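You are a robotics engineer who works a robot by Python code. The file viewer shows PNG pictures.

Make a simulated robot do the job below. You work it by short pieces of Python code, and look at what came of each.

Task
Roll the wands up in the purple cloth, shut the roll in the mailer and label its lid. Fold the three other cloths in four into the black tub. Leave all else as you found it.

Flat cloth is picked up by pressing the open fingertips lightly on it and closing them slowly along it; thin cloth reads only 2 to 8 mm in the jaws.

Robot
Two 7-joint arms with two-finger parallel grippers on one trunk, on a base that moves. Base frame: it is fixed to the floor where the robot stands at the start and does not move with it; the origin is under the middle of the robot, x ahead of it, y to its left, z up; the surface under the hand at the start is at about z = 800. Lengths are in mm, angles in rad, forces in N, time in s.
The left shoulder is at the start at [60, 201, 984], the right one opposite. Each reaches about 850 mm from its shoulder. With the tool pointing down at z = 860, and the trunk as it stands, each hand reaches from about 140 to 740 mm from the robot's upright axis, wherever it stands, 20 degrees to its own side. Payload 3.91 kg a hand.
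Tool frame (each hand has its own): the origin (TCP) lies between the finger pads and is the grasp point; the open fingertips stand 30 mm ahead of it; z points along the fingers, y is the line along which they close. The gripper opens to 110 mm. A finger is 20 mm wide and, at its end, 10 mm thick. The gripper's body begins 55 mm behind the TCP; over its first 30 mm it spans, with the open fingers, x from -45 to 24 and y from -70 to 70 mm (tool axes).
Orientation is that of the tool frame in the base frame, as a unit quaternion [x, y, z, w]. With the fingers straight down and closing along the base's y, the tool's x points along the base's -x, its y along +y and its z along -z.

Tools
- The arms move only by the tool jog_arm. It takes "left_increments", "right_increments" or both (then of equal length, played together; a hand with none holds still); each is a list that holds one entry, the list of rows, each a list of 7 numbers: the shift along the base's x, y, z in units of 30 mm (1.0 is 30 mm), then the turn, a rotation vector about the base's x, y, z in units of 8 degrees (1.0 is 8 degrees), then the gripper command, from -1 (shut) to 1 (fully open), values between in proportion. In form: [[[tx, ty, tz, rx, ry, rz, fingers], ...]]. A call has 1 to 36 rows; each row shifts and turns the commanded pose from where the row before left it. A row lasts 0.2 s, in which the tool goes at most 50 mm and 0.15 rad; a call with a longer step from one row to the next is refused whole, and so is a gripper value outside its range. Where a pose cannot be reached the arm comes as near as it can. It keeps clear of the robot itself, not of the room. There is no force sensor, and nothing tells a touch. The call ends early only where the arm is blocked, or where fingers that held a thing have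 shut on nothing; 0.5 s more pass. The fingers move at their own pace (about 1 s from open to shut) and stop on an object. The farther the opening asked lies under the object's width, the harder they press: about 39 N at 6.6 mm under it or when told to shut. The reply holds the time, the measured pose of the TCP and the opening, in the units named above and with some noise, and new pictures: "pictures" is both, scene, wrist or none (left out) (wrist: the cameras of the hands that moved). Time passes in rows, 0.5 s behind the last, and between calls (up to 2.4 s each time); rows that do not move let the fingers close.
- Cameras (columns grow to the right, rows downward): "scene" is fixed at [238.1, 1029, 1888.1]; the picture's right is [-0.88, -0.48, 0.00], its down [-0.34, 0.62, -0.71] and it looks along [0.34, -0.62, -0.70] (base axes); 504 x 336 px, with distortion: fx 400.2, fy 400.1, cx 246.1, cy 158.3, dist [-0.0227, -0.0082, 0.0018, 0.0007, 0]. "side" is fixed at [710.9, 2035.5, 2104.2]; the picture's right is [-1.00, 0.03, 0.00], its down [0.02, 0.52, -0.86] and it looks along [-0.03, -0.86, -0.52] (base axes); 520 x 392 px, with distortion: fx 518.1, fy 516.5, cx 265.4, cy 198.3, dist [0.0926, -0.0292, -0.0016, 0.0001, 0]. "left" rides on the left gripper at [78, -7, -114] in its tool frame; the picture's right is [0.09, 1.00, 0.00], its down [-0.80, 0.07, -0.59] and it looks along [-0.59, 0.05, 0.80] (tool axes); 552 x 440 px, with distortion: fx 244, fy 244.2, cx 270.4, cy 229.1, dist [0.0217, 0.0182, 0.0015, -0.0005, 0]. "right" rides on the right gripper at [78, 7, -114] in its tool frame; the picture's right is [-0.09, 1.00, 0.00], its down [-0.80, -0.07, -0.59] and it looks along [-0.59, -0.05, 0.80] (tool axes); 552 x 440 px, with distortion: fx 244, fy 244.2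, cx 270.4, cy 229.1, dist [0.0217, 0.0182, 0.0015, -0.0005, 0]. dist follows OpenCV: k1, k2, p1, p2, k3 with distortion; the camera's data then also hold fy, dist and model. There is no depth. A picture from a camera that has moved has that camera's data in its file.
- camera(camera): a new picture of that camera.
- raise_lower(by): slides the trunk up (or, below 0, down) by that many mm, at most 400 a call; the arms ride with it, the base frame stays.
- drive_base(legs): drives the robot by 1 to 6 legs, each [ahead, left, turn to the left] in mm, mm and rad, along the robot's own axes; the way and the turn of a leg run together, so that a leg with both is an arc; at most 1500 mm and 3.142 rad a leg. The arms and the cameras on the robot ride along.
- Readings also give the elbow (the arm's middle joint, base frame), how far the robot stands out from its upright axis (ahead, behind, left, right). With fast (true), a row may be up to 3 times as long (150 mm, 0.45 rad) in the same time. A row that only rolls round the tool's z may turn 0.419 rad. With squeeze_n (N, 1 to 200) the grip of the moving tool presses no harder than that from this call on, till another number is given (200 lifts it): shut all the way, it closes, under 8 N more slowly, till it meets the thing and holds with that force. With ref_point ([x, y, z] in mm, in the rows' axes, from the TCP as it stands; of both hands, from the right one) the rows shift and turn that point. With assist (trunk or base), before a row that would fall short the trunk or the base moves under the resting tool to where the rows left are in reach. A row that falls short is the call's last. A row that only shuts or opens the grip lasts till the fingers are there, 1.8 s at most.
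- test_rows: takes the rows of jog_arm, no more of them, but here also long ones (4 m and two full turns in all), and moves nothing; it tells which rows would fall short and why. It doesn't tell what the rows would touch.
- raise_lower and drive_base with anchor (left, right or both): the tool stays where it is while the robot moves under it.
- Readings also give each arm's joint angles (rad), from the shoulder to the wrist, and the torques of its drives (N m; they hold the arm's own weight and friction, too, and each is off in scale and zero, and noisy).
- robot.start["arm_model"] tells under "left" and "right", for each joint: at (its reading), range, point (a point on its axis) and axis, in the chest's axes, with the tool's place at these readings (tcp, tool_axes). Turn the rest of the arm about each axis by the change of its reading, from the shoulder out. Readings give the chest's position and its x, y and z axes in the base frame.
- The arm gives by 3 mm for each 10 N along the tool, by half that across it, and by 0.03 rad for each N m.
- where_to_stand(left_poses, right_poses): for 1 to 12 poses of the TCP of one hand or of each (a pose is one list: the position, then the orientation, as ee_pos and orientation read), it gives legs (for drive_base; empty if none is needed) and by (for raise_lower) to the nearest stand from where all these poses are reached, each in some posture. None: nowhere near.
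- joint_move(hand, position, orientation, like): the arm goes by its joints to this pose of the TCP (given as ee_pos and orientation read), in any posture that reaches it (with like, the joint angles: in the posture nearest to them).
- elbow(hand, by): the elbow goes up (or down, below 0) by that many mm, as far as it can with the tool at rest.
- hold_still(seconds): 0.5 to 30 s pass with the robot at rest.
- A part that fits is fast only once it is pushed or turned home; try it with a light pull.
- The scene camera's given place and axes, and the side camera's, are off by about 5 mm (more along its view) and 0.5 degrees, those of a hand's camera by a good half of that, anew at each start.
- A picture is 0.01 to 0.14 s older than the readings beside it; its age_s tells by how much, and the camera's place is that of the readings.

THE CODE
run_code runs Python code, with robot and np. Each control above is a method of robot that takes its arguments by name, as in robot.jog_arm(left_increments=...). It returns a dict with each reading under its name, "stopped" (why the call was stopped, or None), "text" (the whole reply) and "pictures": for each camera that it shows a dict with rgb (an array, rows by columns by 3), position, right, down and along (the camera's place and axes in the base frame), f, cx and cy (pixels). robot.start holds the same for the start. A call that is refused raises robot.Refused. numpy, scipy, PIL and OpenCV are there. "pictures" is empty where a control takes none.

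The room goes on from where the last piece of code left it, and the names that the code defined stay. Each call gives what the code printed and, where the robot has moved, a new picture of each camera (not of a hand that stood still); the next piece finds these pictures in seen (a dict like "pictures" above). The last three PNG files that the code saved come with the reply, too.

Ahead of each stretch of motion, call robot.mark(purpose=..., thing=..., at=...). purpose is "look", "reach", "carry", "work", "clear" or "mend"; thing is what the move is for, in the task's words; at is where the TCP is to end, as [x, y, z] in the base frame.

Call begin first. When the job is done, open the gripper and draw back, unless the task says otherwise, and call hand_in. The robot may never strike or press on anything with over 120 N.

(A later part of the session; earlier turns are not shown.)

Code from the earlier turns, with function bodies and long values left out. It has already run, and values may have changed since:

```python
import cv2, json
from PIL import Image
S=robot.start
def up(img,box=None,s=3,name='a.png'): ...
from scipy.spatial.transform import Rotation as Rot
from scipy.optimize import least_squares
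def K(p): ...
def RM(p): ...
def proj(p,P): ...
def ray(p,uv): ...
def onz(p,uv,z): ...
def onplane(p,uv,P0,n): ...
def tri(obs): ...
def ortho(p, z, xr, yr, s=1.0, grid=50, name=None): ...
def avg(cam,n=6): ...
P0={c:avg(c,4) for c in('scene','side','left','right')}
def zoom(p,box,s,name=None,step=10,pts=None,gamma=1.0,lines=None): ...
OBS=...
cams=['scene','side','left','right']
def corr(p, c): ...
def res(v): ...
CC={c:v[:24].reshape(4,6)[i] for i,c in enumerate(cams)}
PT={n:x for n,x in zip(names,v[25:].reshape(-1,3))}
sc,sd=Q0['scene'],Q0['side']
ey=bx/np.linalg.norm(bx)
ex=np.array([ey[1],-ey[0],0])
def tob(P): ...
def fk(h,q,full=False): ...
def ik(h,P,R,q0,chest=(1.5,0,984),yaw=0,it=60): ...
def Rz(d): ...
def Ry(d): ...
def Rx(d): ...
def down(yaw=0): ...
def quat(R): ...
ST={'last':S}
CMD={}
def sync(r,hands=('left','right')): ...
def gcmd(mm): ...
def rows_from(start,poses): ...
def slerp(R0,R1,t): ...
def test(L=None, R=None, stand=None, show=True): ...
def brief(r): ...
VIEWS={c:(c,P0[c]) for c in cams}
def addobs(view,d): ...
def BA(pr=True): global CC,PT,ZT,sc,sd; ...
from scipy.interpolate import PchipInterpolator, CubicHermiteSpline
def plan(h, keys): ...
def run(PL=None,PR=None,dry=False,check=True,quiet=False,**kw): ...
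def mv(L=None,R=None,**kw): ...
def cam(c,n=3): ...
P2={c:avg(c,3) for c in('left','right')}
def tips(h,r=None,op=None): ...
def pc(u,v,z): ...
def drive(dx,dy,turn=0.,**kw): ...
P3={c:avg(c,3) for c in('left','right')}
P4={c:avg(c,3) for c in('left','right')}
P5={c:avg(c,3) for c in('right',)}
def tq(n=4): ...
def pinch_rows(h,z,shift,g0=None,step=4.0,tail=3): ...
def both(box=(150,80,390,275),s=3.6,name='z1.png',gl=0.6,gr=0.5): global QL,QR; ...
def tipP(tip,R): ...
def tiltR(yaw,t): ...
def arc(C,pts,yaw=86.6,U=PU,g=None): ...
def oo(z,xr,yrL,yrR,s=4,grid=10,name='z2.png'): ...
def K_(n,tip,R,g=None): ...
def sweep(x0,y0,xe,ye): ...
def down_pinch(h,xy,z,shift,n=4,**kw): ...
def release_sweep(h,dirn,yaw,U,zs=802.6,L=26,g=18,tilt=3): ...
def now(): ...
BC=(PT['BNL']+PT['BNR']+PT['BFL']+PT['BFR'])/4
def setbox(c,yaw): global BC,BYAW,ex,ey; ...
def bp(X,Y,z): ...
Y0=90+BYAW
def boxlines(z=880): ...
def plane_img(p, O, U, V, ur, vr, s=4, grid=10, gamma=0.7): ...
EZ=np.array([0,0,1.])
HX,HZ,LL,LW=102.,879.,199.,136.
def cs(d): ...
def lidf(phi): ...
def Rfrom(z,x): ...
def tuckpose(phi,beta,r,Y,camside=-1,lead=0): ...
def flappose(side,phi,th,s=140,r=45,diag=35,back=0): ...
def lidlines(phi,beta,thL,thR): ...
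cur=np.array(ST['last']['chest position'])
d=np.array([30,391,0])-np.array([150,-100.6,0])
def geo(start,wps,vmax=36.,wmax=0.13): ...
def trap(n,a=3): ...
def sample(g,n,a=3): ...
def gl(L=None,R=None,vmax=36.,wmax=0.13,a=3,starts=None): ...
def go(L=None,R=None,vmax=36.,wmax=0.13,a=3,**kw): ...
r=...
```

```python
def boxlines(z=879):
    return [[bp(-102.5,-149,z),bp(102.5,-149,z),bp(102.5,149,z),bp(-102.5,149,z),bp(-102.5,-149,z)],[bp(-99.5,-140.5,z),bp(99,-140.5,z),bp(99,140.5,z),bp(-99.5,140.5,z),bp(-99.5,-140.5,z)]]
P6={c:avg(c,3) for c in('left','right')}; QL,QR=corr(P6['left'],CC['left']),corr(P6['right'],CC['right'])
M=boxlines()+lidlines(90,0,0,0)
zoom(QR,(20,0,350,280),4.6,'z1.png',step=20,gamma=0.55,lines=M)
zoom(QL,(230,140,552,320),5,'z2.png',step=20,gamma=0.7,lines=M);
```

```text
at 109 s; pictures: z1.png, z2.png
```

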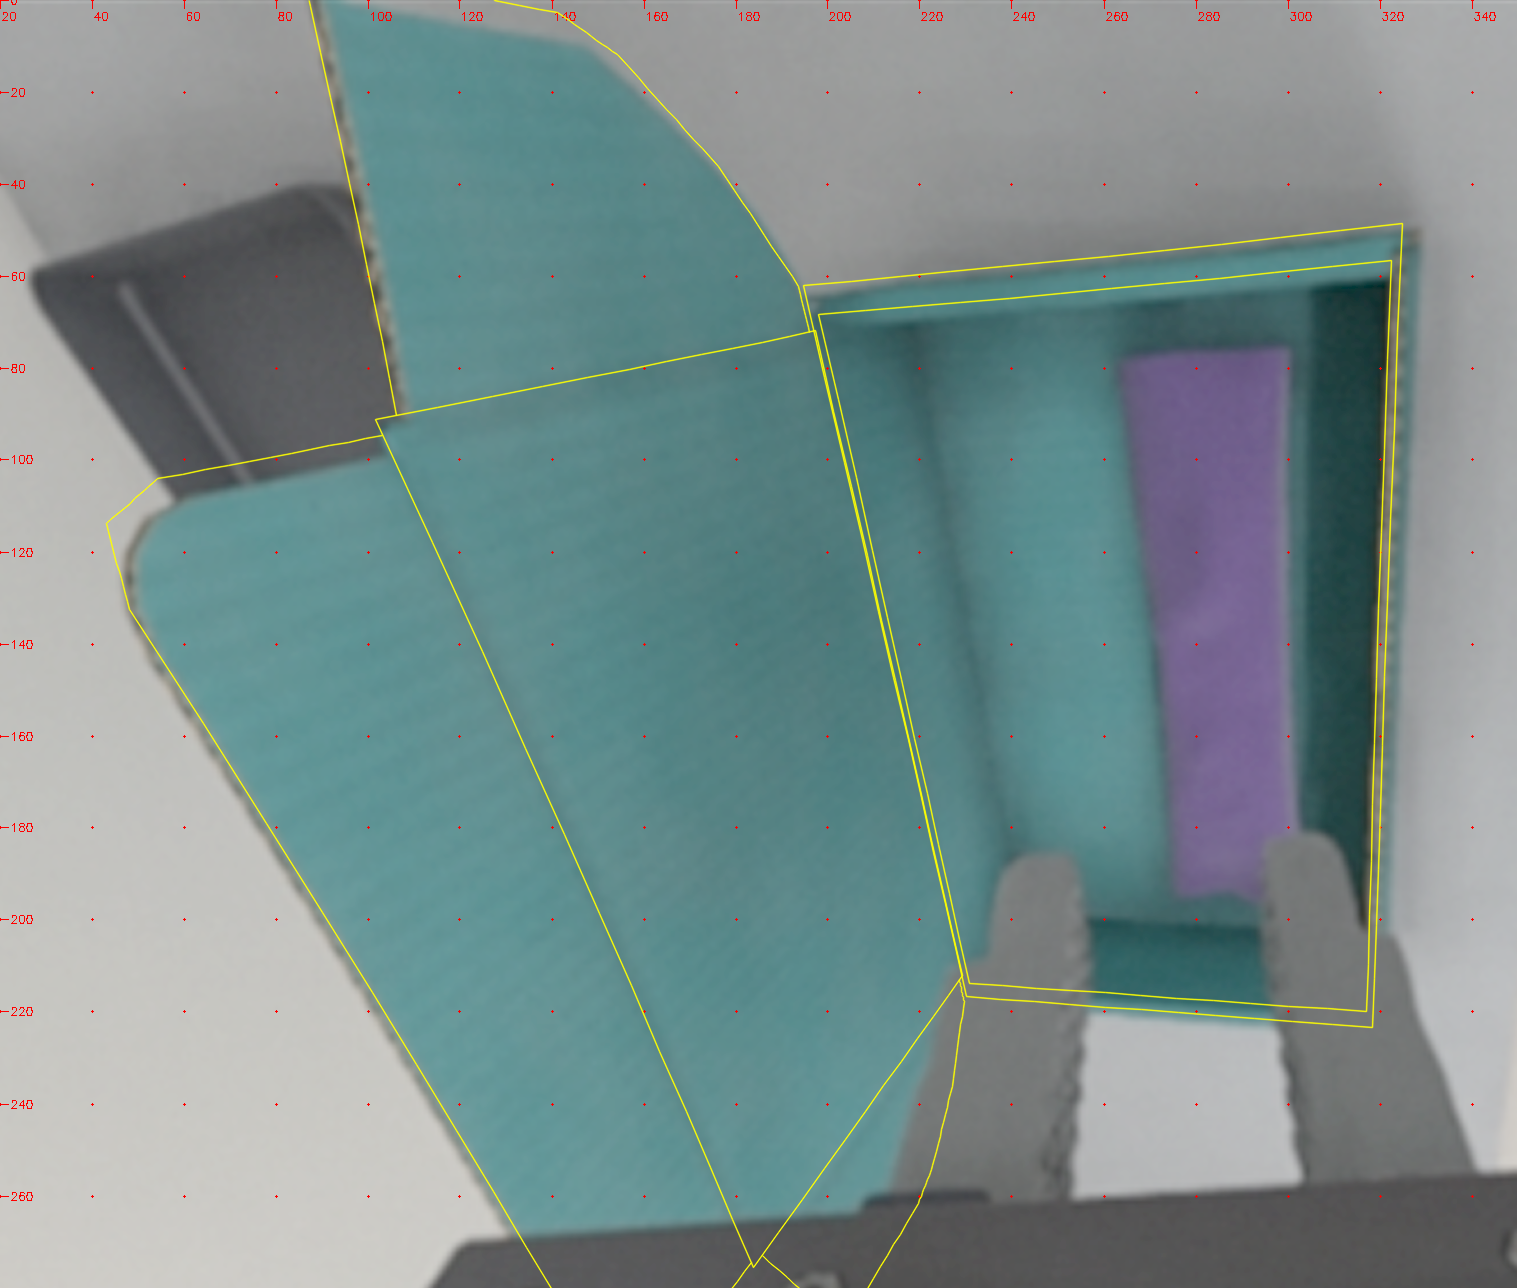

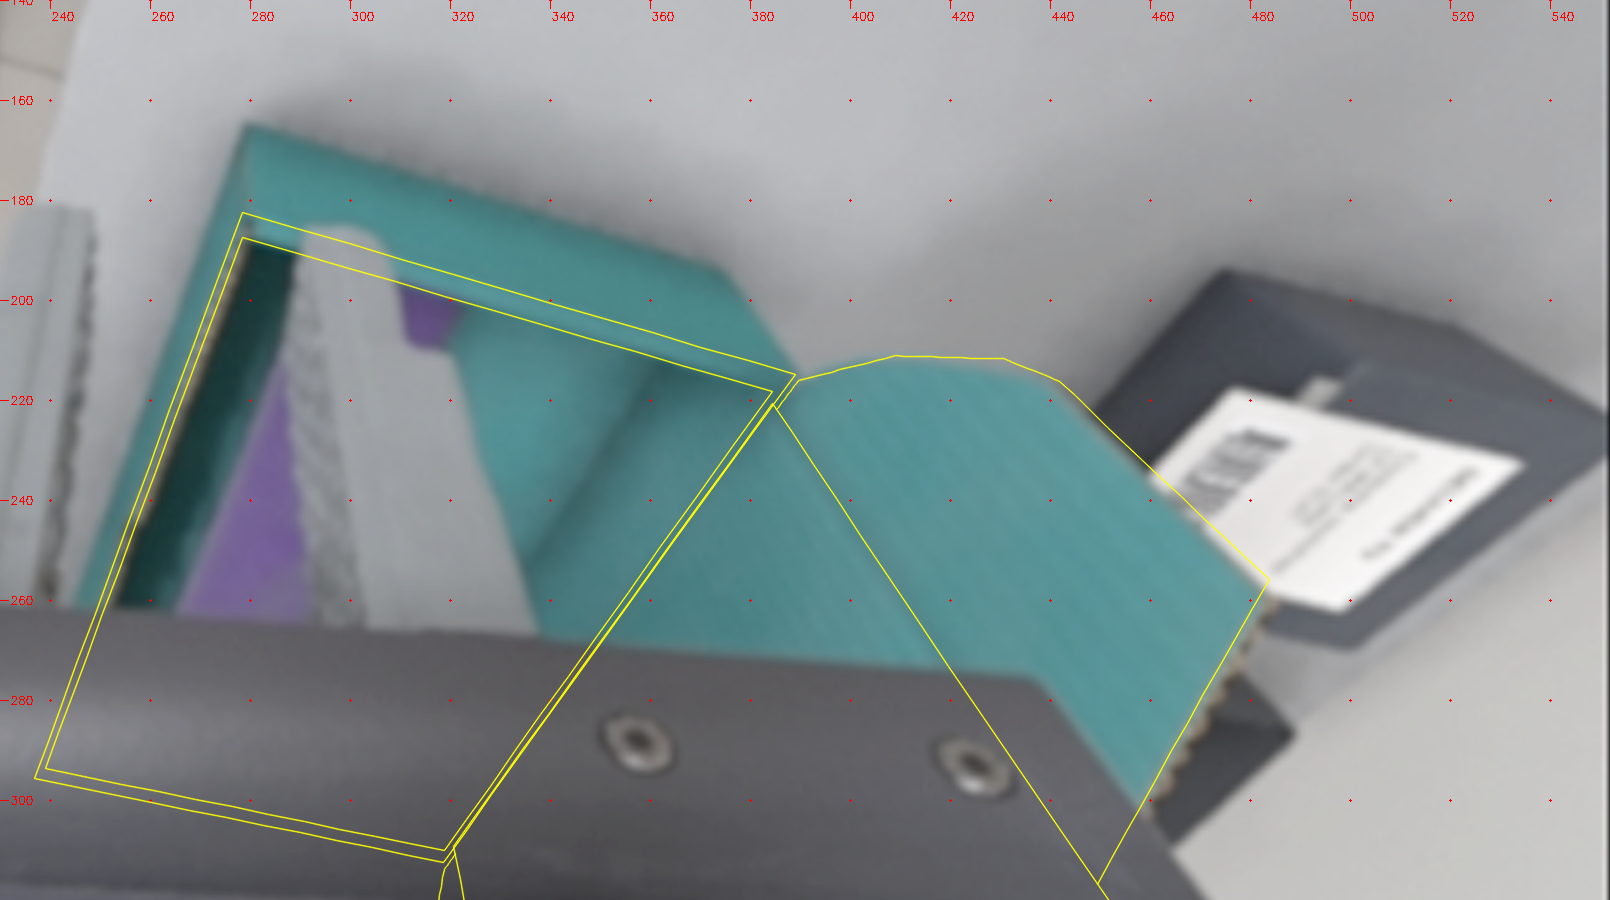

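```python
VIEWS['left6']=('left',P6['left']); VIEWS['right6']=('right',P6['right']); VIEWS['left4']=('left',P4['left']); VIEWS['right3']=('right',P3['right']); VIEWS['right5']=('right',P5['right']); VIEWS['left2']=('left',P2['left']); VIEWS['right2']=('right',P2['right'])
addobs('left6',dict(BNL=(279,164.5),BFL=(374.5,194),lFL=(535,232.7),lNL=(477,217.5),lFR=(498.5,262.5)))
addobs('right6',dict(BNR=(328.5,49.8),tNR=(324.5,52)))
addobs('left4',dict(BNR=(260,157.3),BFR=(56,139),tNR=(257.5,190.3),PNL=(285.5,71.7)))
def corner(p,uv,w=5):
    g=cv2.cvtColor(p['rgb'],cv2.COLOR_RGB2LAB).astype(np.float32); 
    return uv
ims=[]
for p,pts in [(P3['right'],['YFL','YNL','WNL']),(P5['right'],['KFR']),(P2['left'],['WNL']),(P2['right'],['KFL','YFR'])]:
    c='left' if p is P2['left'] else 'right'
    for n in pts:
        u=proj(corr(p,CC[c]),PT[n]); x0,y0=int(u[0])-14,int(u[1])-14
        ims.append(zoom(corr(p,CC[c]),(x0,y0,x0+28,y0+28),9,step=10,gamma=0.6,pts=[PT[n]])); print(n,u.round(1))
Image.fromarray(np.hstack(ims)).save('z1.png')
NOM={}
for h in('left','right'):
    R=Rot.from_quat(S[h+'_orientation']).as_matrix(); p=S['pictures'][h]; q=dict(p)
    q['position']=R.T@(p['position']-np.array(S[h+'_ee_pos']))
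    for k in('right','down','along'): q[k]=R.T@p[k]
    NOM[h]=q; print(h,q['position'].round(1),[proj(corr(q,CC[h]),np.array(v,float)).round(1) for v in[(10,0,30),(10,-55,30),(10,55,30),(-10,-55,30),(-10,55,30)]])
```

```text
YFL [184.7 219.4]
YNL [400.2 216.5]
WNL [156.6 243.5]
KFR [313.1  91.7]
WNL [524.  249.9]
KFL [470.5 228.1]
YFR [455.6 257.3]
left [  77.4   -6.6 -113.3] [array([267.2, 182.4]), array([178.5, 174.4]), array([352.4, 189.8]), array([182.4, 202.5]), array([343.8, 215.8])]
right [  78.2    7.1 -114.3] [array([271.5, 180.8]), array([189.1, 187.6]), array([357. , 173.6]), array([197.2, 212.9]), array([353.4, 200.8])]
at 109 s; pictures: z1.png
```

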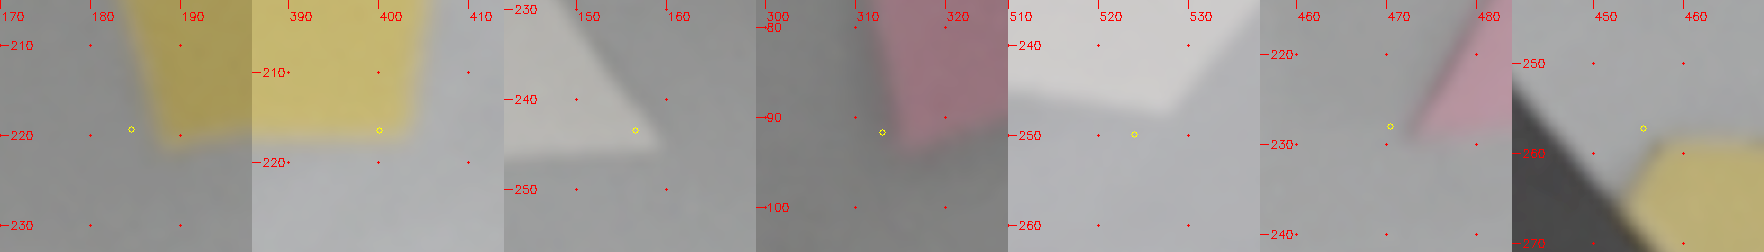

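```python
addobs('right3',dict(YFL=(187.8,222),YNL=(403.8,217.6),WNL=(159.8,245.8)))
addobs('right5',dict(KFR=(315.4,94.3)))
addobs('left2',dict(WNL=(528.3,247.8)))
addobs('right2',dict(KFL=(472.7,229.6),YFR=(457,258.3)))
for h,o in(('left',[78,-7,-114]),('right',[78,7,-114])): NOM[h]['position']=np.array(o,float)
TOOLOBS={'left':[((10,0,30),(270.3,183.2)),((10,-55,30),(181.5,175.6)),((10,55,30),(355,191.3))],'right':[((10,0,30),(273.8,183.5)),((10,-55,30),(191.3,190.8)),((10,55,30),(360,176.8))]}
def BA(pr=True):
    global CC,PT,ZT,sc,sd
    names=list(OBS); vs=[k for k in VIEWS if k not in('scene','side')]
    X0=[PT[n] for n in names]; nv=len(vs)
    def res(v):
        cs_=v[:24].reshape(4,6); zt=v[24]; dv=v[25:25+6*nv].reshape(-1,6); X=v[25+6*nv:].reshape(-1,3); r=[]
        for k,(c,p) in VIEWS.items():
            Q=corr(p,cs_[cams.index(c)]+(dv[vs.index(k)] if k in vs else 0))
            ii=[i for i,n in enumerate(names) if k in OBS[n]]
            r+=list(((proj(Q,X[ii])-np.array([OBS[names[i]][k] for i in ii]))/(0.45 if c in('scene','side') else 0.7)).ravel())
        for n,x in zip(names,X):
            if n[0].isupper(): r.append((x[2]-zt-(0 if n[0]=='B' else 1))/0.9)
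        for i,c in enumerate(cams):
            k=1 if i<2 else 0.55
            r+=list(cs_[i,:3]/(0.006*k))+list(cs_[i,3:]/(np.array([4,4,7])*k))
            if i>=2:
                for P_,uv in TOOLOBS[c]: r+=list((proj(corr(NOM[c],cs_[i]),np.array(P_,float))-uv)/[0.7,1.8])
        r+=list((dv/np.array([.0015]*3+[.6]*3)).ravel())
        r.append((zt-800.2)/0.7)
        return np.array(r)
    sol=least_squares(res,np.r_[np.ravel([CC[c] for c in cams]),800,np.zeros(6*nv),np.ravel(X0)],x_scale=np.r_[np.tile([.01]*3+[5]*3,4),5,np.tile([.01]*3+[5]*3,nv),np.ones(3*len(names))*5])
    v=sol.x; CC={c:v[:24].reshape(4,6)[i] for i,c in enumerate(cams)}; ZT=v[24]
    print('zt',ZT,'cost',sol.cost,len(sol.fun)-len(v))
    for c in CC: print(c,np.round(CC[c],4).tolist())
    PT={n:x for n,x in zip(names,v[25+6*nv:].reshape(-1,3))}
    sc=corr(P0['scene'],CC['scene']); sd=corr(P0['side'],CC['side'])
    if pr:
        for n in names: print(n,PT[n].round(1), tob(PT[n]) if n[0] in'Bt' else '')
BA()
QL,QR=corr(P6['left'],CC['left']),corr(P6['right'],CC['right'])
a=zoom(QR,(20,0,350,280),3,step=20,gamma=0.55,lines=M); b=zoom(QL,(230,60,520,340),3,step=20,gamma=0.7,lines=M); Image.fromarray(np.hstack([a,b])).save('z1.png')
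```

```text
zt 799.7536832073293 cost 37.93505192467994 160
scene [0.0006, -0.0059, -0.0074, 0.2078, -0.5226, 14.4169]
side [-0.003, -0.0041, -0.0002, -1.5981, -0.2422, 4.4819]
left [-0.0028, -0.003, 0.005, 0.8202, -0.7436, 1.3674]
right [0.0001, 0.0014, -0.0008, -3.2995, -1.2682, -3.3657]
PNR [444.9 -67.4 800.6] 
PNL [459.  170.8 800.4] 
PFL [699.1 153.7 800.3] 
PFR [685.4 -83.9 800.5] 
YFL [ 663.1 -150.6  800.9] 
YNL [ 444.8 -123.8  800.5] 
YFR [ 638.2 -367.1  800.2] 
YNR [ 419.7 -339.3  800.8] 
KFR [ 640.9 -624.1  801.1] 
KNR [ 420.2 -623.5  800.6] 
KNL [ 419.4 -404.8  800.8] 
KFL [ 639.9 -405.9  800.6] 
WNL [ 704.8 -123.9  800. ] 
WFL [ 924.2 -132.3  800.7] 
WFR [ 917.4 -349.9  800.9] 
WNR [ 698.4 -341.5  800.5] 
BNL [492.3 545.9 800.8] [-101.2  150.5  800.8]
BNR [481.  247.8 800. ] [-101.  -147.8  800. ]
BFL [696.4 537.1 799.9] [103.1 149.4 799.9]
BFR [685.1 239.5 800.3] [ 103.2 -148.4  800.3]
tNL [492.3 540.3 879.8] [-101.   144.9  879.8]
tNR [480.2 247.4 879.1] [-101.9 -148.4  879.1]
lFL [963.9 568.7 874.6] 
lFR [962.9 491.1 875.7] 
lNR [845.8 494.2 877.7] 
lNL [846.8 570.1 874.4] 
red1 [ 826.8 -381.   806.6] 
blue1 [969.7 -88.4 808.2] 
blue2 [ 971.7 -279.6  808.5] 
red2 [ 837.7 -572.1  807.6] 
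gr1 [ 782.5 -678.7  807.2] 
gr2 [ 593.8 -648.3  810.1]
at 109 s; pictures: z1.png
```

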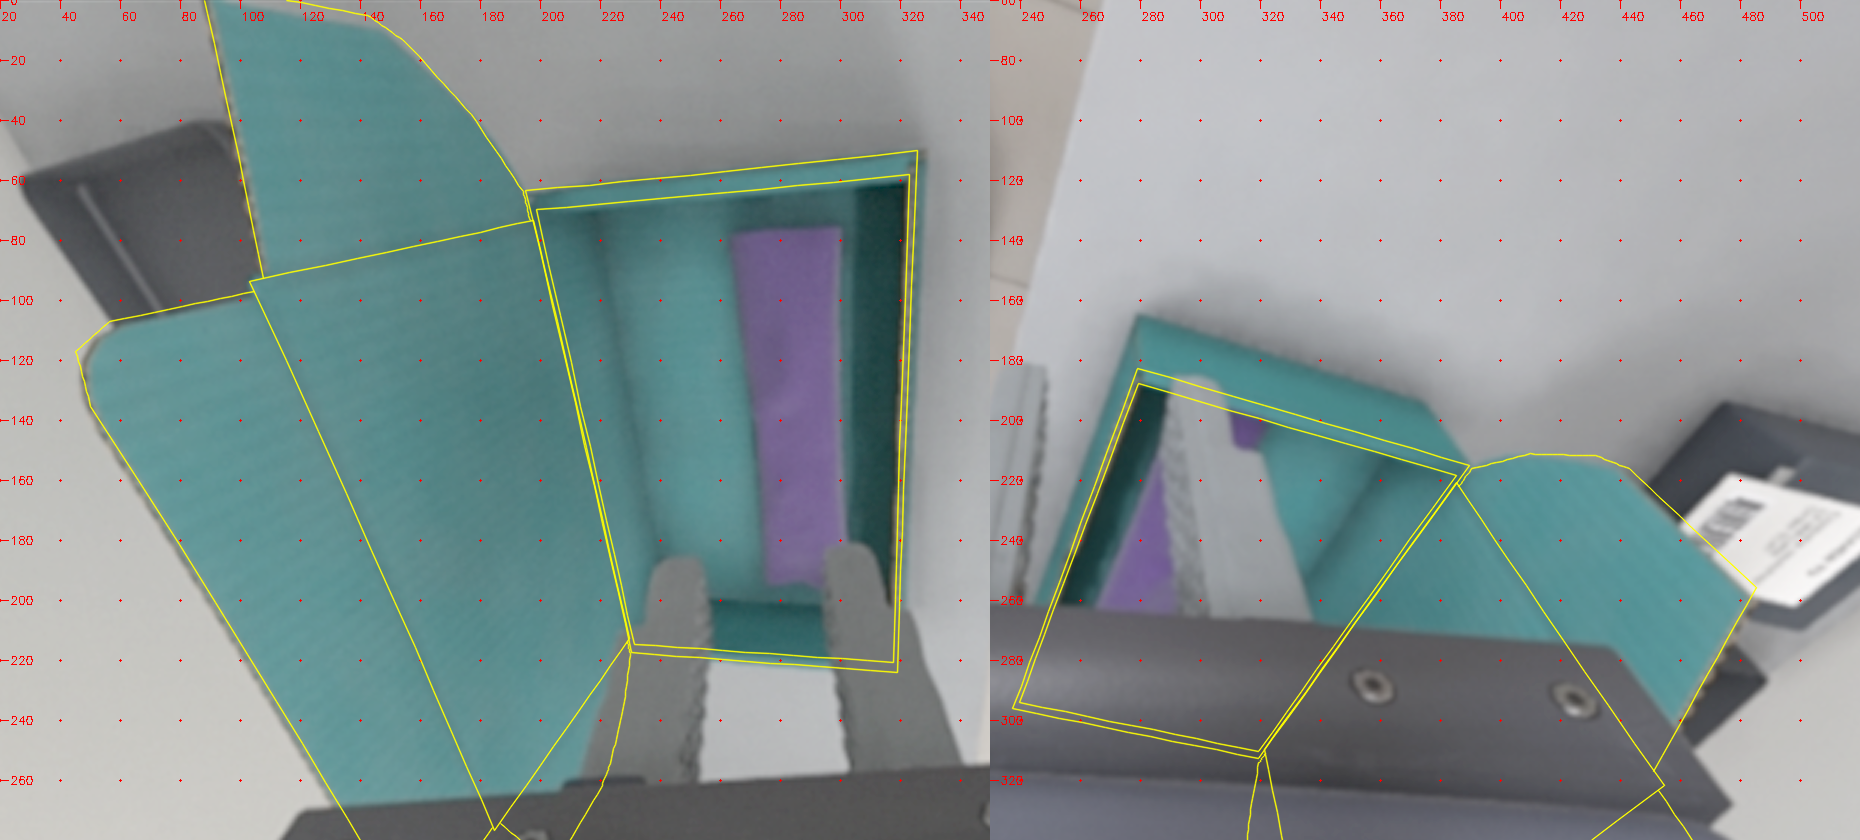

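```python
setbox(bp(0.8,0.9,0),-2.2)
robot.mark(purpose='reach',thing='mailer',at=list(tuckpose(90,0,32,-50,lead=12)[0]))
P,R=tuckpose(90,0,84,-50,lead=12); P=P-ex*6
Pl,Rl=flappose(1,90,0,back=62)
r=go(L=[(Pl,Rl,22)],R=[(P,R,26)])
both(box=(130,0,430,275),s=2.9)
M=boxlines()+lidlines(90,0,0,0)
a=zoom(QL,(130,0,430,275),2.9,step=20,gamma=0.7,lines=M); b=zoom(QR,(130,0,430,275),2.9,step=20,gamma=0.55,lines=M); Image.fromarray(np.hstack([a,b])).save('z1.png')
```

```text
left hand would fall short: row 10 (row 10: joint 4 at its end (1 is at the shoulder); short by 3.0 mm and 0.0 rad; no clear posture reaches the last pose from here; it does with the base 100.0 mm ahead and 0.0 to the left; it does with the tool turned by [0.0, -0.209, 0.157] rad about the base axes; with assist the robot looks for a place from which the rows are in reach)
at 109 s; pictures: scene, side, z1.png
```

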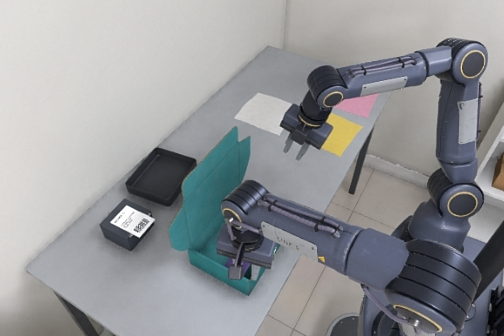

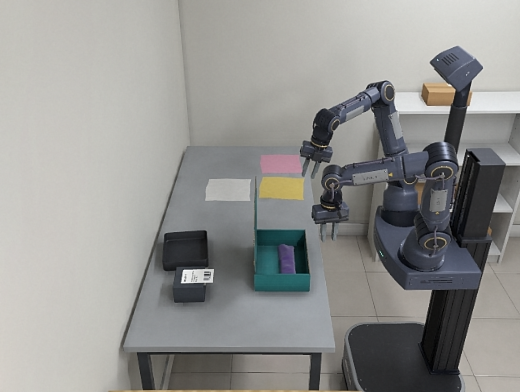

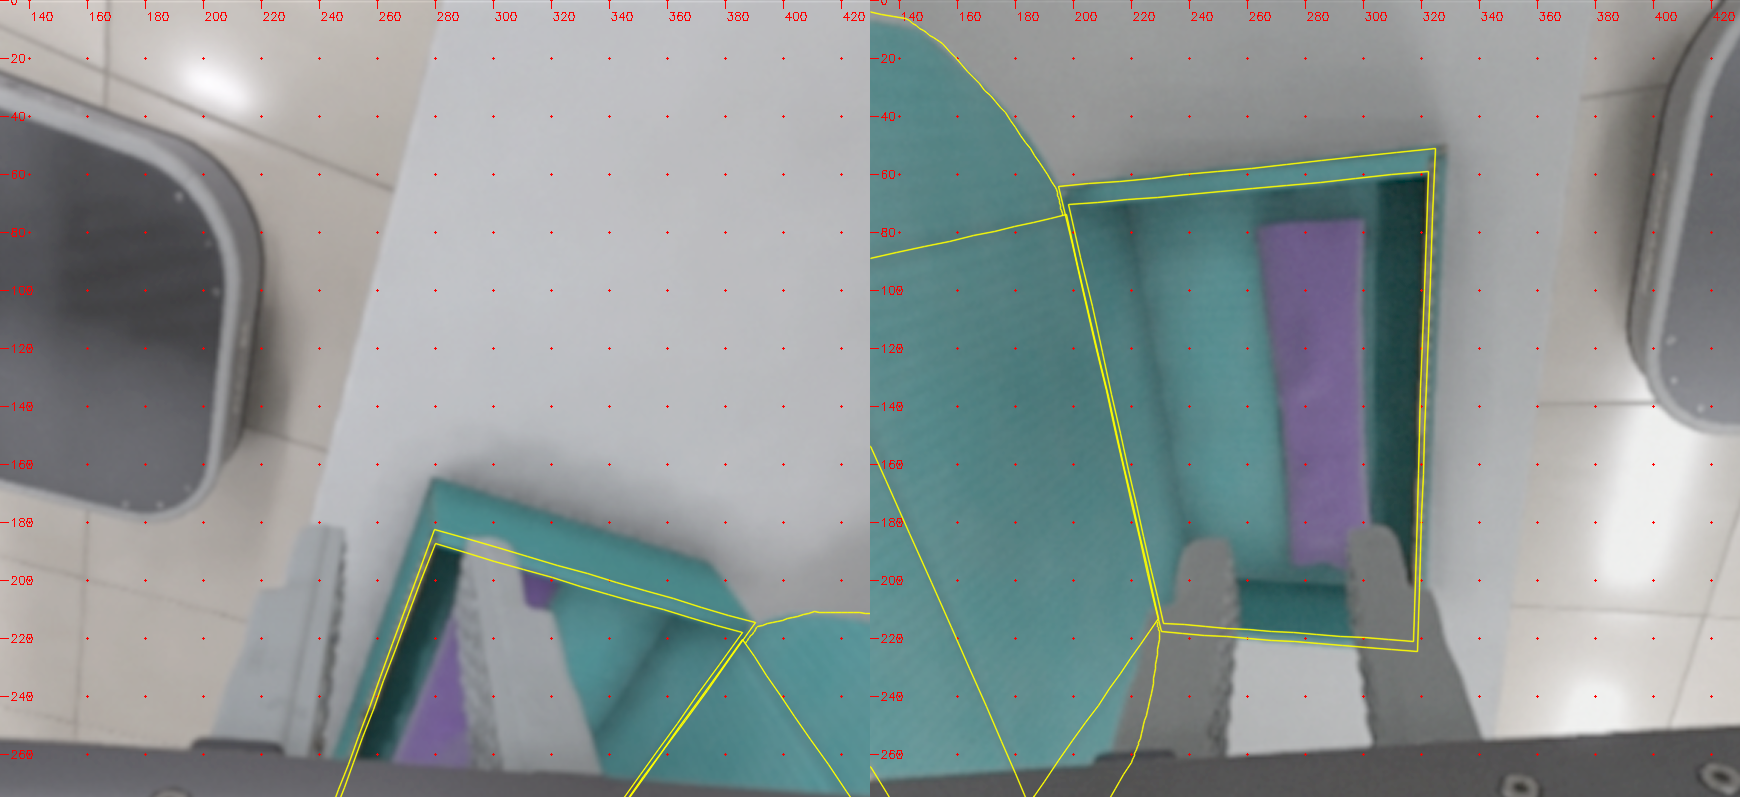

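```python
def flappose(side,phi,th,s=140,r=45,diag=35,back=0,lead=0,off=0):
    H,S_,N_=lidf(phi); c,sn=cs(th); Rr=side*ey*c+N_*sn; cd,sd_=cs(diag)
    c2,s2=cs(th+lead); R2=side*ey*c2+N_*s2
    D=S_*cd+Rr*sd_; D2=S_*cd+R2*sd_; R=Rfrom(-D2,R2)
    Nf=-side*ey*sn+N_*c
    return tipP(H+side*ey*LW+S_*s+Rr*r+D*back+Nf*off,R),R
Pl,Rl=flappose(1,90,0,back=52,lead=18,off=3)
r=go(L=[(Pl,Rl,24)],R=[(P,R,26)])
def over(M,box=(130,0,430,275),s=2.9,name='z1.png',n=2):
    global QL,QR
    QL,QR=cam('left',n),cam('right',n)
    a=zoom(QL,box,s,step=20,gamma=0.7,lines=M); b=zoom(QR,box,s,step=20,gamma=0.55,lines=M); Image.fromarray(np.hstack([a,b])).save(name)
over(M)
```

```text
t 111.5 stopped: None
left [690.7, 616.7, 1085.5] err [-0.1  0.7 -0.7] rot err [-0.2  0.   0.1] open 25.7 q [0.204, 0.89, 0.157, 0.752, 0.141, 1.374, -1.457] tq [-4.99, -20.73, 2.29, -5.61, 0.53, -0.21, -0.03] elb [345.0, 707.0, 1285.0]
right [675.4, 340.6, 1192.1] err [-0.9  1.4  0.8] rot err [-0.2 -0.1  0.1] open 25.7 q [-0.374, 1.012, 0.264, 0.445, -0.641, 1.662, -1.127] tq [-5.44, -17.08, 0.96, -4.77, -0.08, -0.45, 0.03] elb [355.0, 218.0, 1308.0]
base [28.5, 382.0, 0.002] chest [31.5, 383.3, 1103.4]
at 111 s; pictures: scene, right, left, side, z1.png
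```

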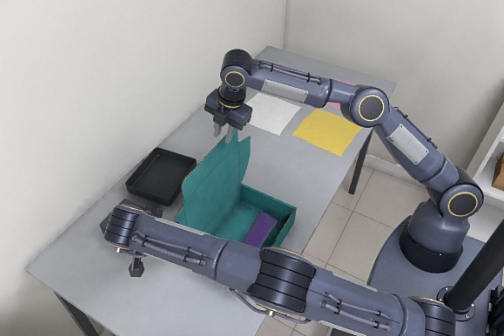

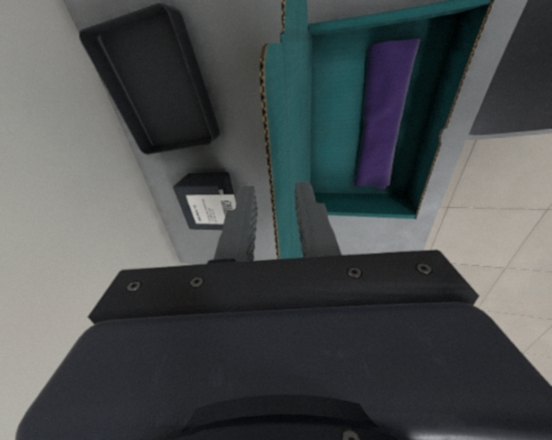

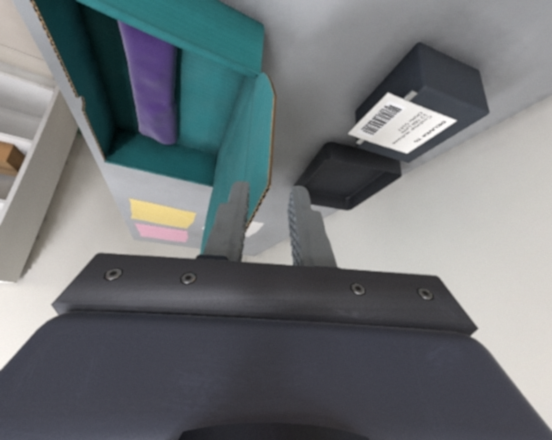

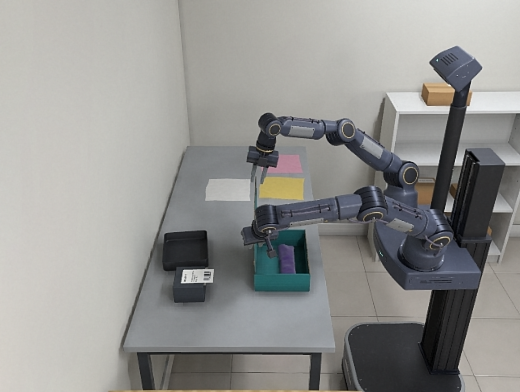

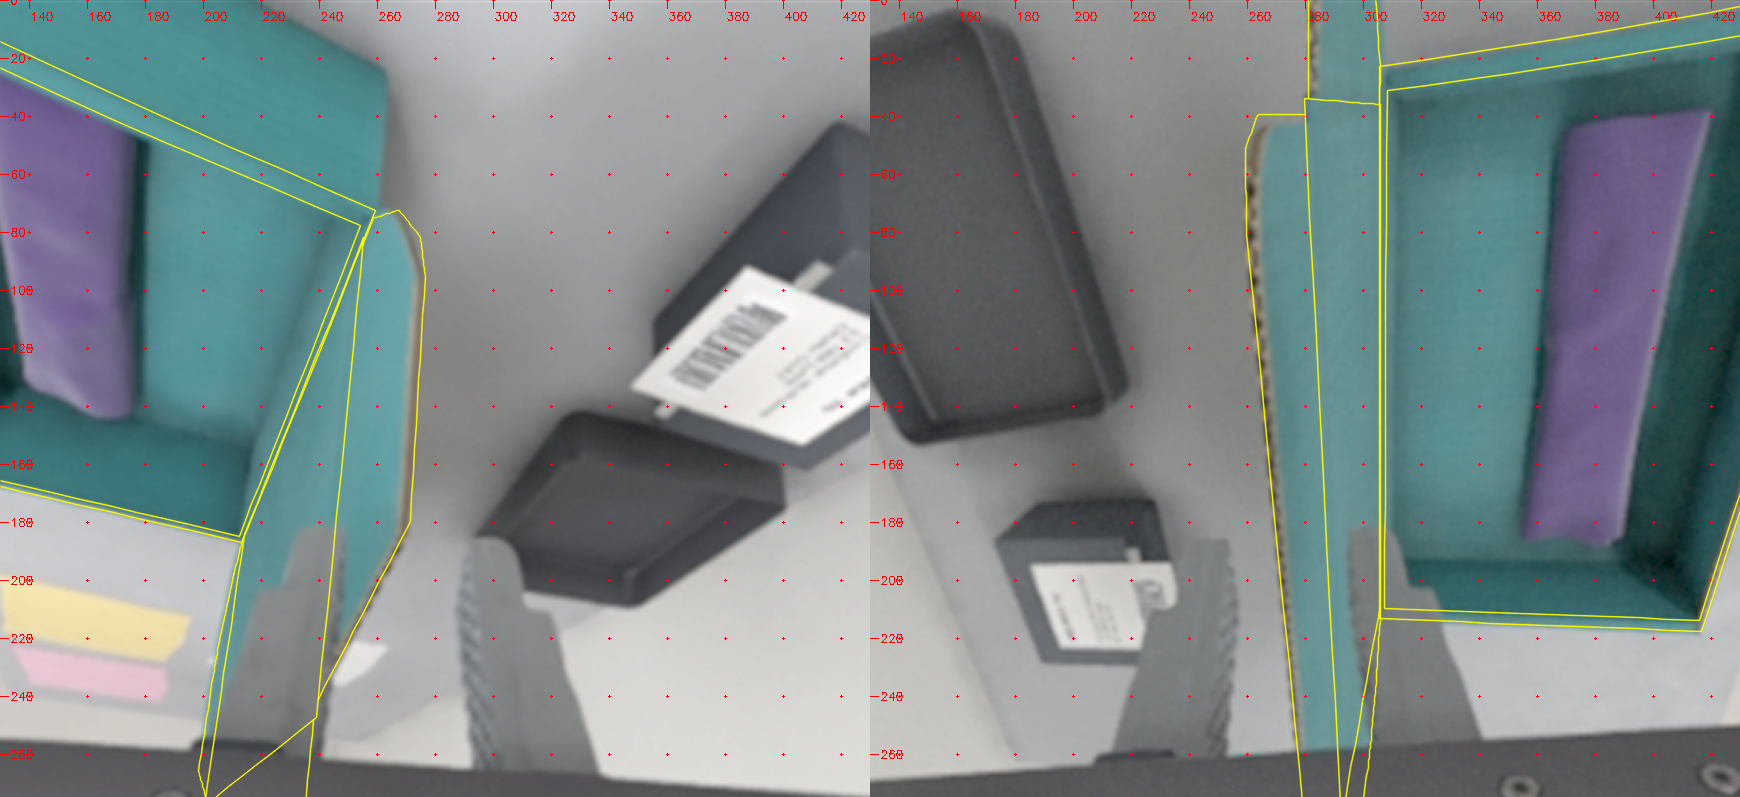

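```python
HX=101.
def setg(pl,g,i0=0): return [(p,R,(g if i>=i0 else G)) for i,(p,R,G) in enumerate(pl)]
def chain(h,*segs):
    # segs: functions or waypoint lists, run one after the other with a rest in between
    st={h:list(CMD[h])}; out=[]
    for sg in segs:
        if isinstance(sg,tuple):   # (n rows of rest, grip)
            p,R,g=st[h]; part=[(p+np.array([0,0,1e-3*((i+1)%2)]),R,sg[1] if sg[1] is not None else g) for i in range(sg[0])]
        else:
            kw={}
            if isinstance(sg,dict): kw=dict(sg); sg=kw.pop('w')
            part=gl(**{('L' if h=='left' else 'R'):sg},starts=st,**kw)[0 if h=='left' else 1]
        out+=part; st={h:list(out[-1])}
    return out
robot.mark(purpose='work',thing='mailer',at=list(tuckpose(96,125,30,-50)[0]))
P,R=tuckpose(90,0,32,-50,lead=12); P=P+ex*2
a=chain('right',dict(w=[(P,R,26)],vmax=16,a=2),(3,5.),dict(w=[tuckpose(90,b,31,-50) for b in(15,30,45,60,75)],wmax=0.12))
r=run(None,a,squeeze_n=10)
over(boxlines()+lidlines(90,75,0,0),box=(100,0,440,275),s=2.6)
```

```text
t: 114.8
left_ee_pos: [690.6, 616.9, 1085.5]
left_orientation: [0.574, 0.761, -0.182, 0.241]
left_opening: 25.7
left_joint angles: [0.206, 0.89, 0.157, 0.754, 0.141, 1.372, -1.457]
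left_joint torques: [-5.11, -20.18, 2.31, -5.73, 0.46, -0.12, 0.05]
left_elbow: [345.0, 708.0, 1285.1]
right_ee_pos: [681.9, 340.4, 1139.2]
right_orientation: [-0.691, 0.716, -0.075, 0.07]
right_opening: 2.8
right_joint angles: [-0.321, 1.005, 0.26, 0.621, -0.632, 1.51, -1.079]
right_joint torques: [-5.68, -17.69, 1.47, -5.6, -0.06, -0.88, 0.09]
right_elbow: [359.0, 204.0, 1305.0]
right joints allow a turn about the tool's z of: [4.189, -1.92]
trunk travel left (down, up): [-548.0, 42.0]
robot x, y, heading: [28.5, 382.0, 0.002]
stands out: [710.0, 290.0, 410.0, 290.0]
chest position: [31.4, 383.3, 1103.4]
chest axes: [[1.0, 0.0013, -0.0028], [-0.0013, 1.0, -0.0007], [0.0028, 0.0007, 1.0]]
stopped in row 9 (right hand): the held thing left the tool; the commanded pose is now the measured one
t 114.8 stopped: stopped in row 9 (right hand): the held thing left the tool; the commanded pose is now the measured one
left [690.6, 616.9, 1085.5] err [-0.2  0.9 -0.7] rot err [-0.2 -0.   0.1] open 25.7 q [0.206, 0.89, 0.157, 0.754, 0.141, 1.372, -1.457] tq [-5.11, -20.18, 2.31, -5.73, 0.46, -0.12, 0.05] elb [345.0, 708.0, 1285.1]
right [681.9, 340.4, 1139.2] err [53.3 -0.6 45.4] rot err [ 2.2 63.2  0. ] open 2.8 q [-0.321, 1.005, 0.26, 0.621, -0.632, 1.51, -1.079] tq [-5.68, -17.69, 1.47, -5.6, -0.06, -0.88, 0.09] elb [359.0, 204.0, 1305.0]
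base [28.5, 382.0, 0.002] chest [31.4, 383.3, 1103.4]
at 115 s; pictures: scene, right, side, z1.png
```

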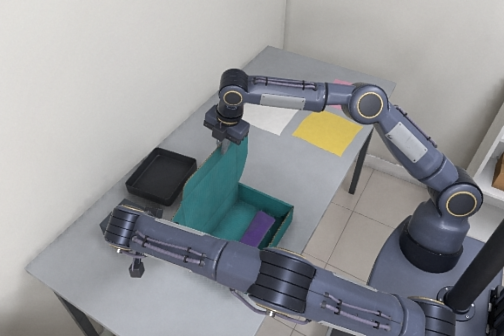

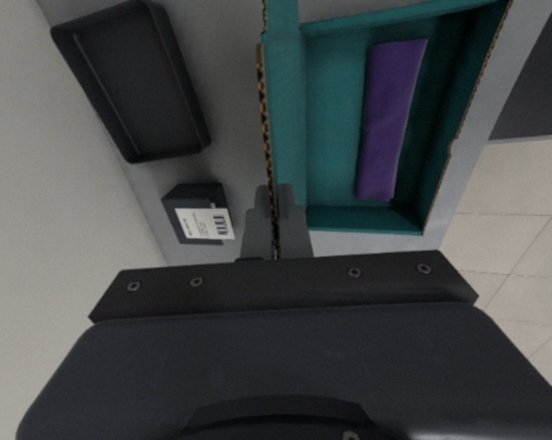

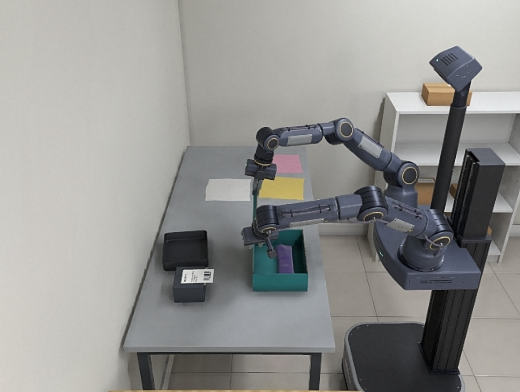

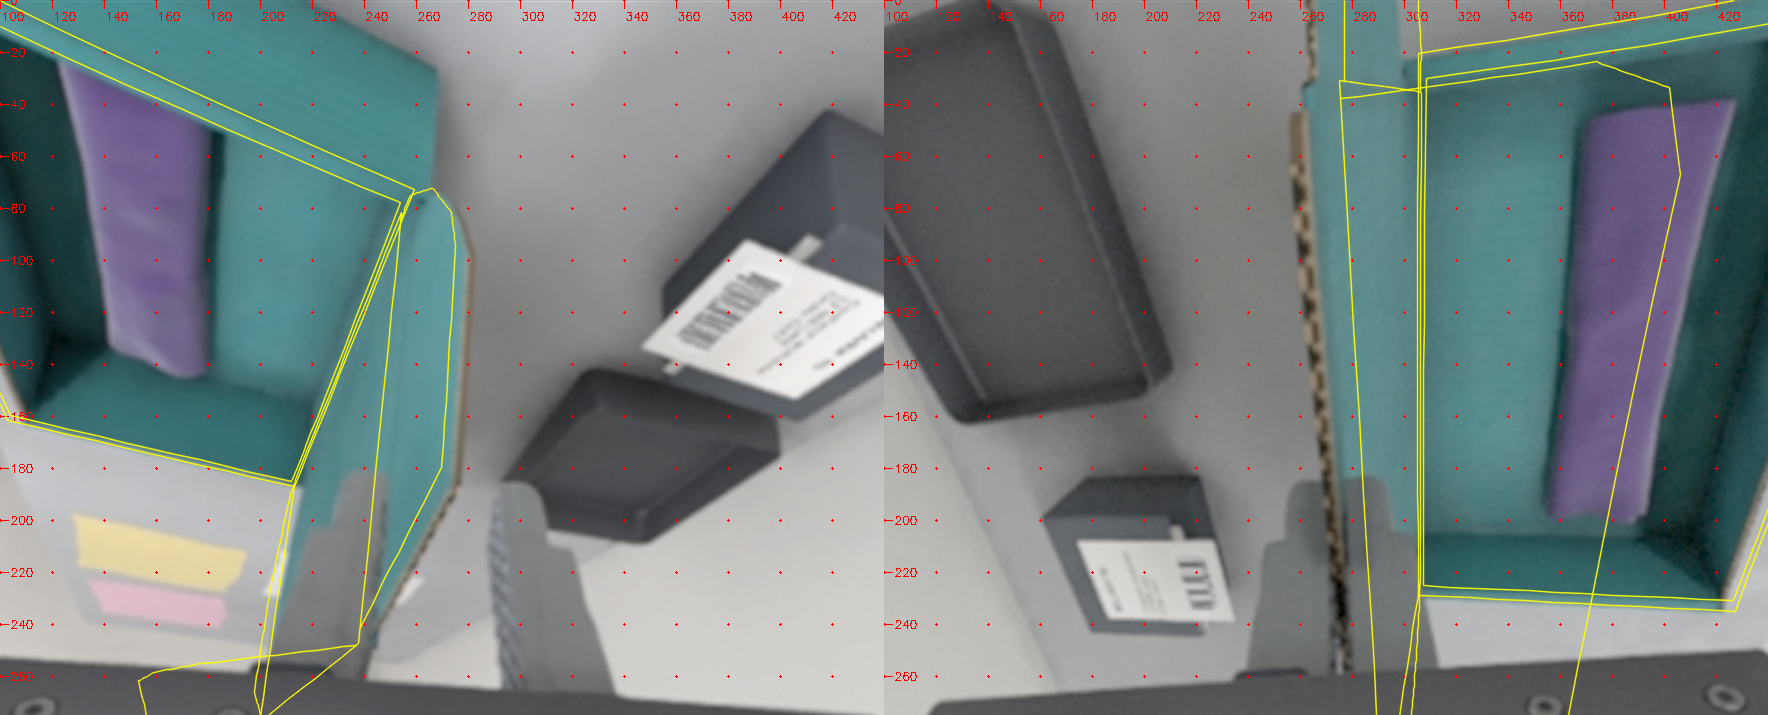

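```python
sync(r,('right',)); CMD['right'][2]=5.
_run=run
def run(PL=None,PR=None,**kw):
    r=_run(PL,PR,**kw)
    if r and r['stopped']: sync(r)
    return r
QL,QR=cam('left',3),cam('right',3); Qd=cam('side',4)
Image.fromarray(np.hstack([plane_img(QL,bp(0,0,879),ey,-ex,(-170,170),(-130,130),2.7),plane_img(QR,bp(0,0,879),ey,-ex,(-170,170),(-130,130),2.7,gamma=.55)])).save('z1.png')
zoom(Qd,(230,140,330,300),7,'z2.png',gamma=0.7,lines=boxlines()+lidlines(90,0,0,0));
```

```text
at 115 s; pictures: z1.png, z2.png
```

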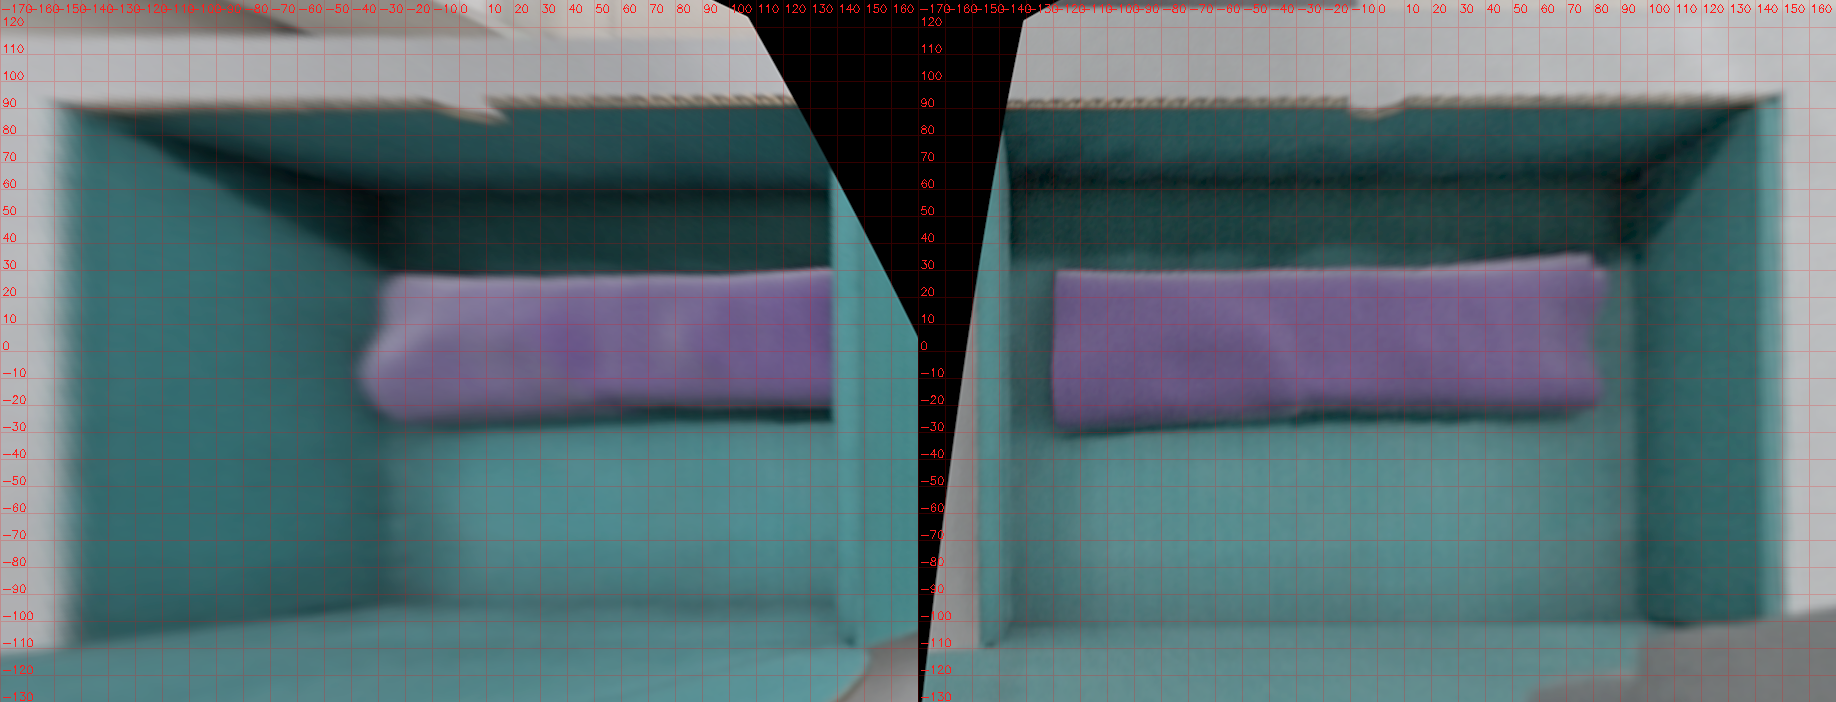

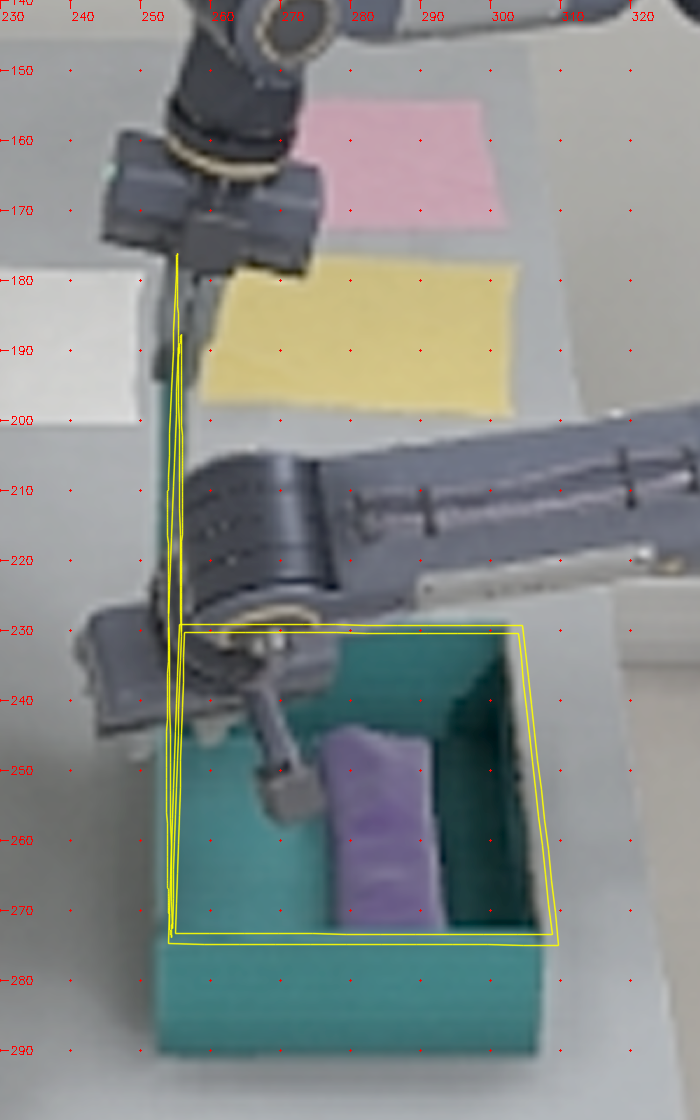

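```python
setbox(bp(8.5,0,0),-2.2)
P,R,_=CMD['right']; tip=P+R[:,2]*30; rr=(tip[2]-1078)/(-R[2,2]); CRE=tip+R[:,2]*rr; print('r',rr,'crease',tob(CRE),'beta',np.degrees(np.arctan2(R[:,2]@ex,-R[2,2])))
def rot_about(P,R,O,axis,deg,shift=(0,0,0)):
    Q=Rot.from_rotvec(np.array(axis)*np.radians(deg)).as_matrix(); return O+Q@(P-O)+np.array(shift),Q@R
b0=np.degrees(np.arctan2(R[:,2]@ex,-R[2,2]))
robot.mark(purpose='work',thing='mailer',at=list(rot_about(P,R,CRE,-ey,118-b0)[0]))
a=chain('right',(2,0.),dict(w=[rot_about(P,R,CRE,-ey,b-b0) for b in(25,40,55,70,85,100,118)],wmax=0.12))
r=run(None,a,squeeze_n=25)
over(boxlines()+lidlines(90,118,0,0),box=(60,0,440,275),s=2.4)
Qd=cam('side',3); zoom(Qd,(230,140,330,300),7,'z2.png',gamma=0.7,lines=boxlines()+lidlines(90,118,0,0));
```

```text
r 32.51507168144127 crease [  99.6  -48.7 1078. ] beta 11.771825792045831
t 119.8 stopped: None
left [690.6, 617.1, 1085.6] err [-0.2  1.1 -0.6] rot err [-0.2 -0.   0.1] open 25.7 q [0.206, 0.89, 0.157, 0.754, 0.141, 1.37, -1.457] tq [-5.09, -19.71, 2.11, -5.65, 0.47, -0.21, -0.04] elb [344.9, 708.0, 1286.0]
right [638.8, 342.2, 1048.3] err [-0.7  0.2 -0.4] rot err [0.1 0.6 0.1] open 2.3 q [-0.635, 1.319, -0.442, 1.702, -2.627, 1.719, 1.515] tq [-4.41, -15.88, -1.36, -2.59, -0.03, 1.22, -0.12] elb [352.0, 335.0, 1250.0]
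base [28.6, 382.0, 0.002] chest [31.3, 383.6, 1104.1]
at 120 s; pictures: scene, right, side, z1.png, z2.png
```

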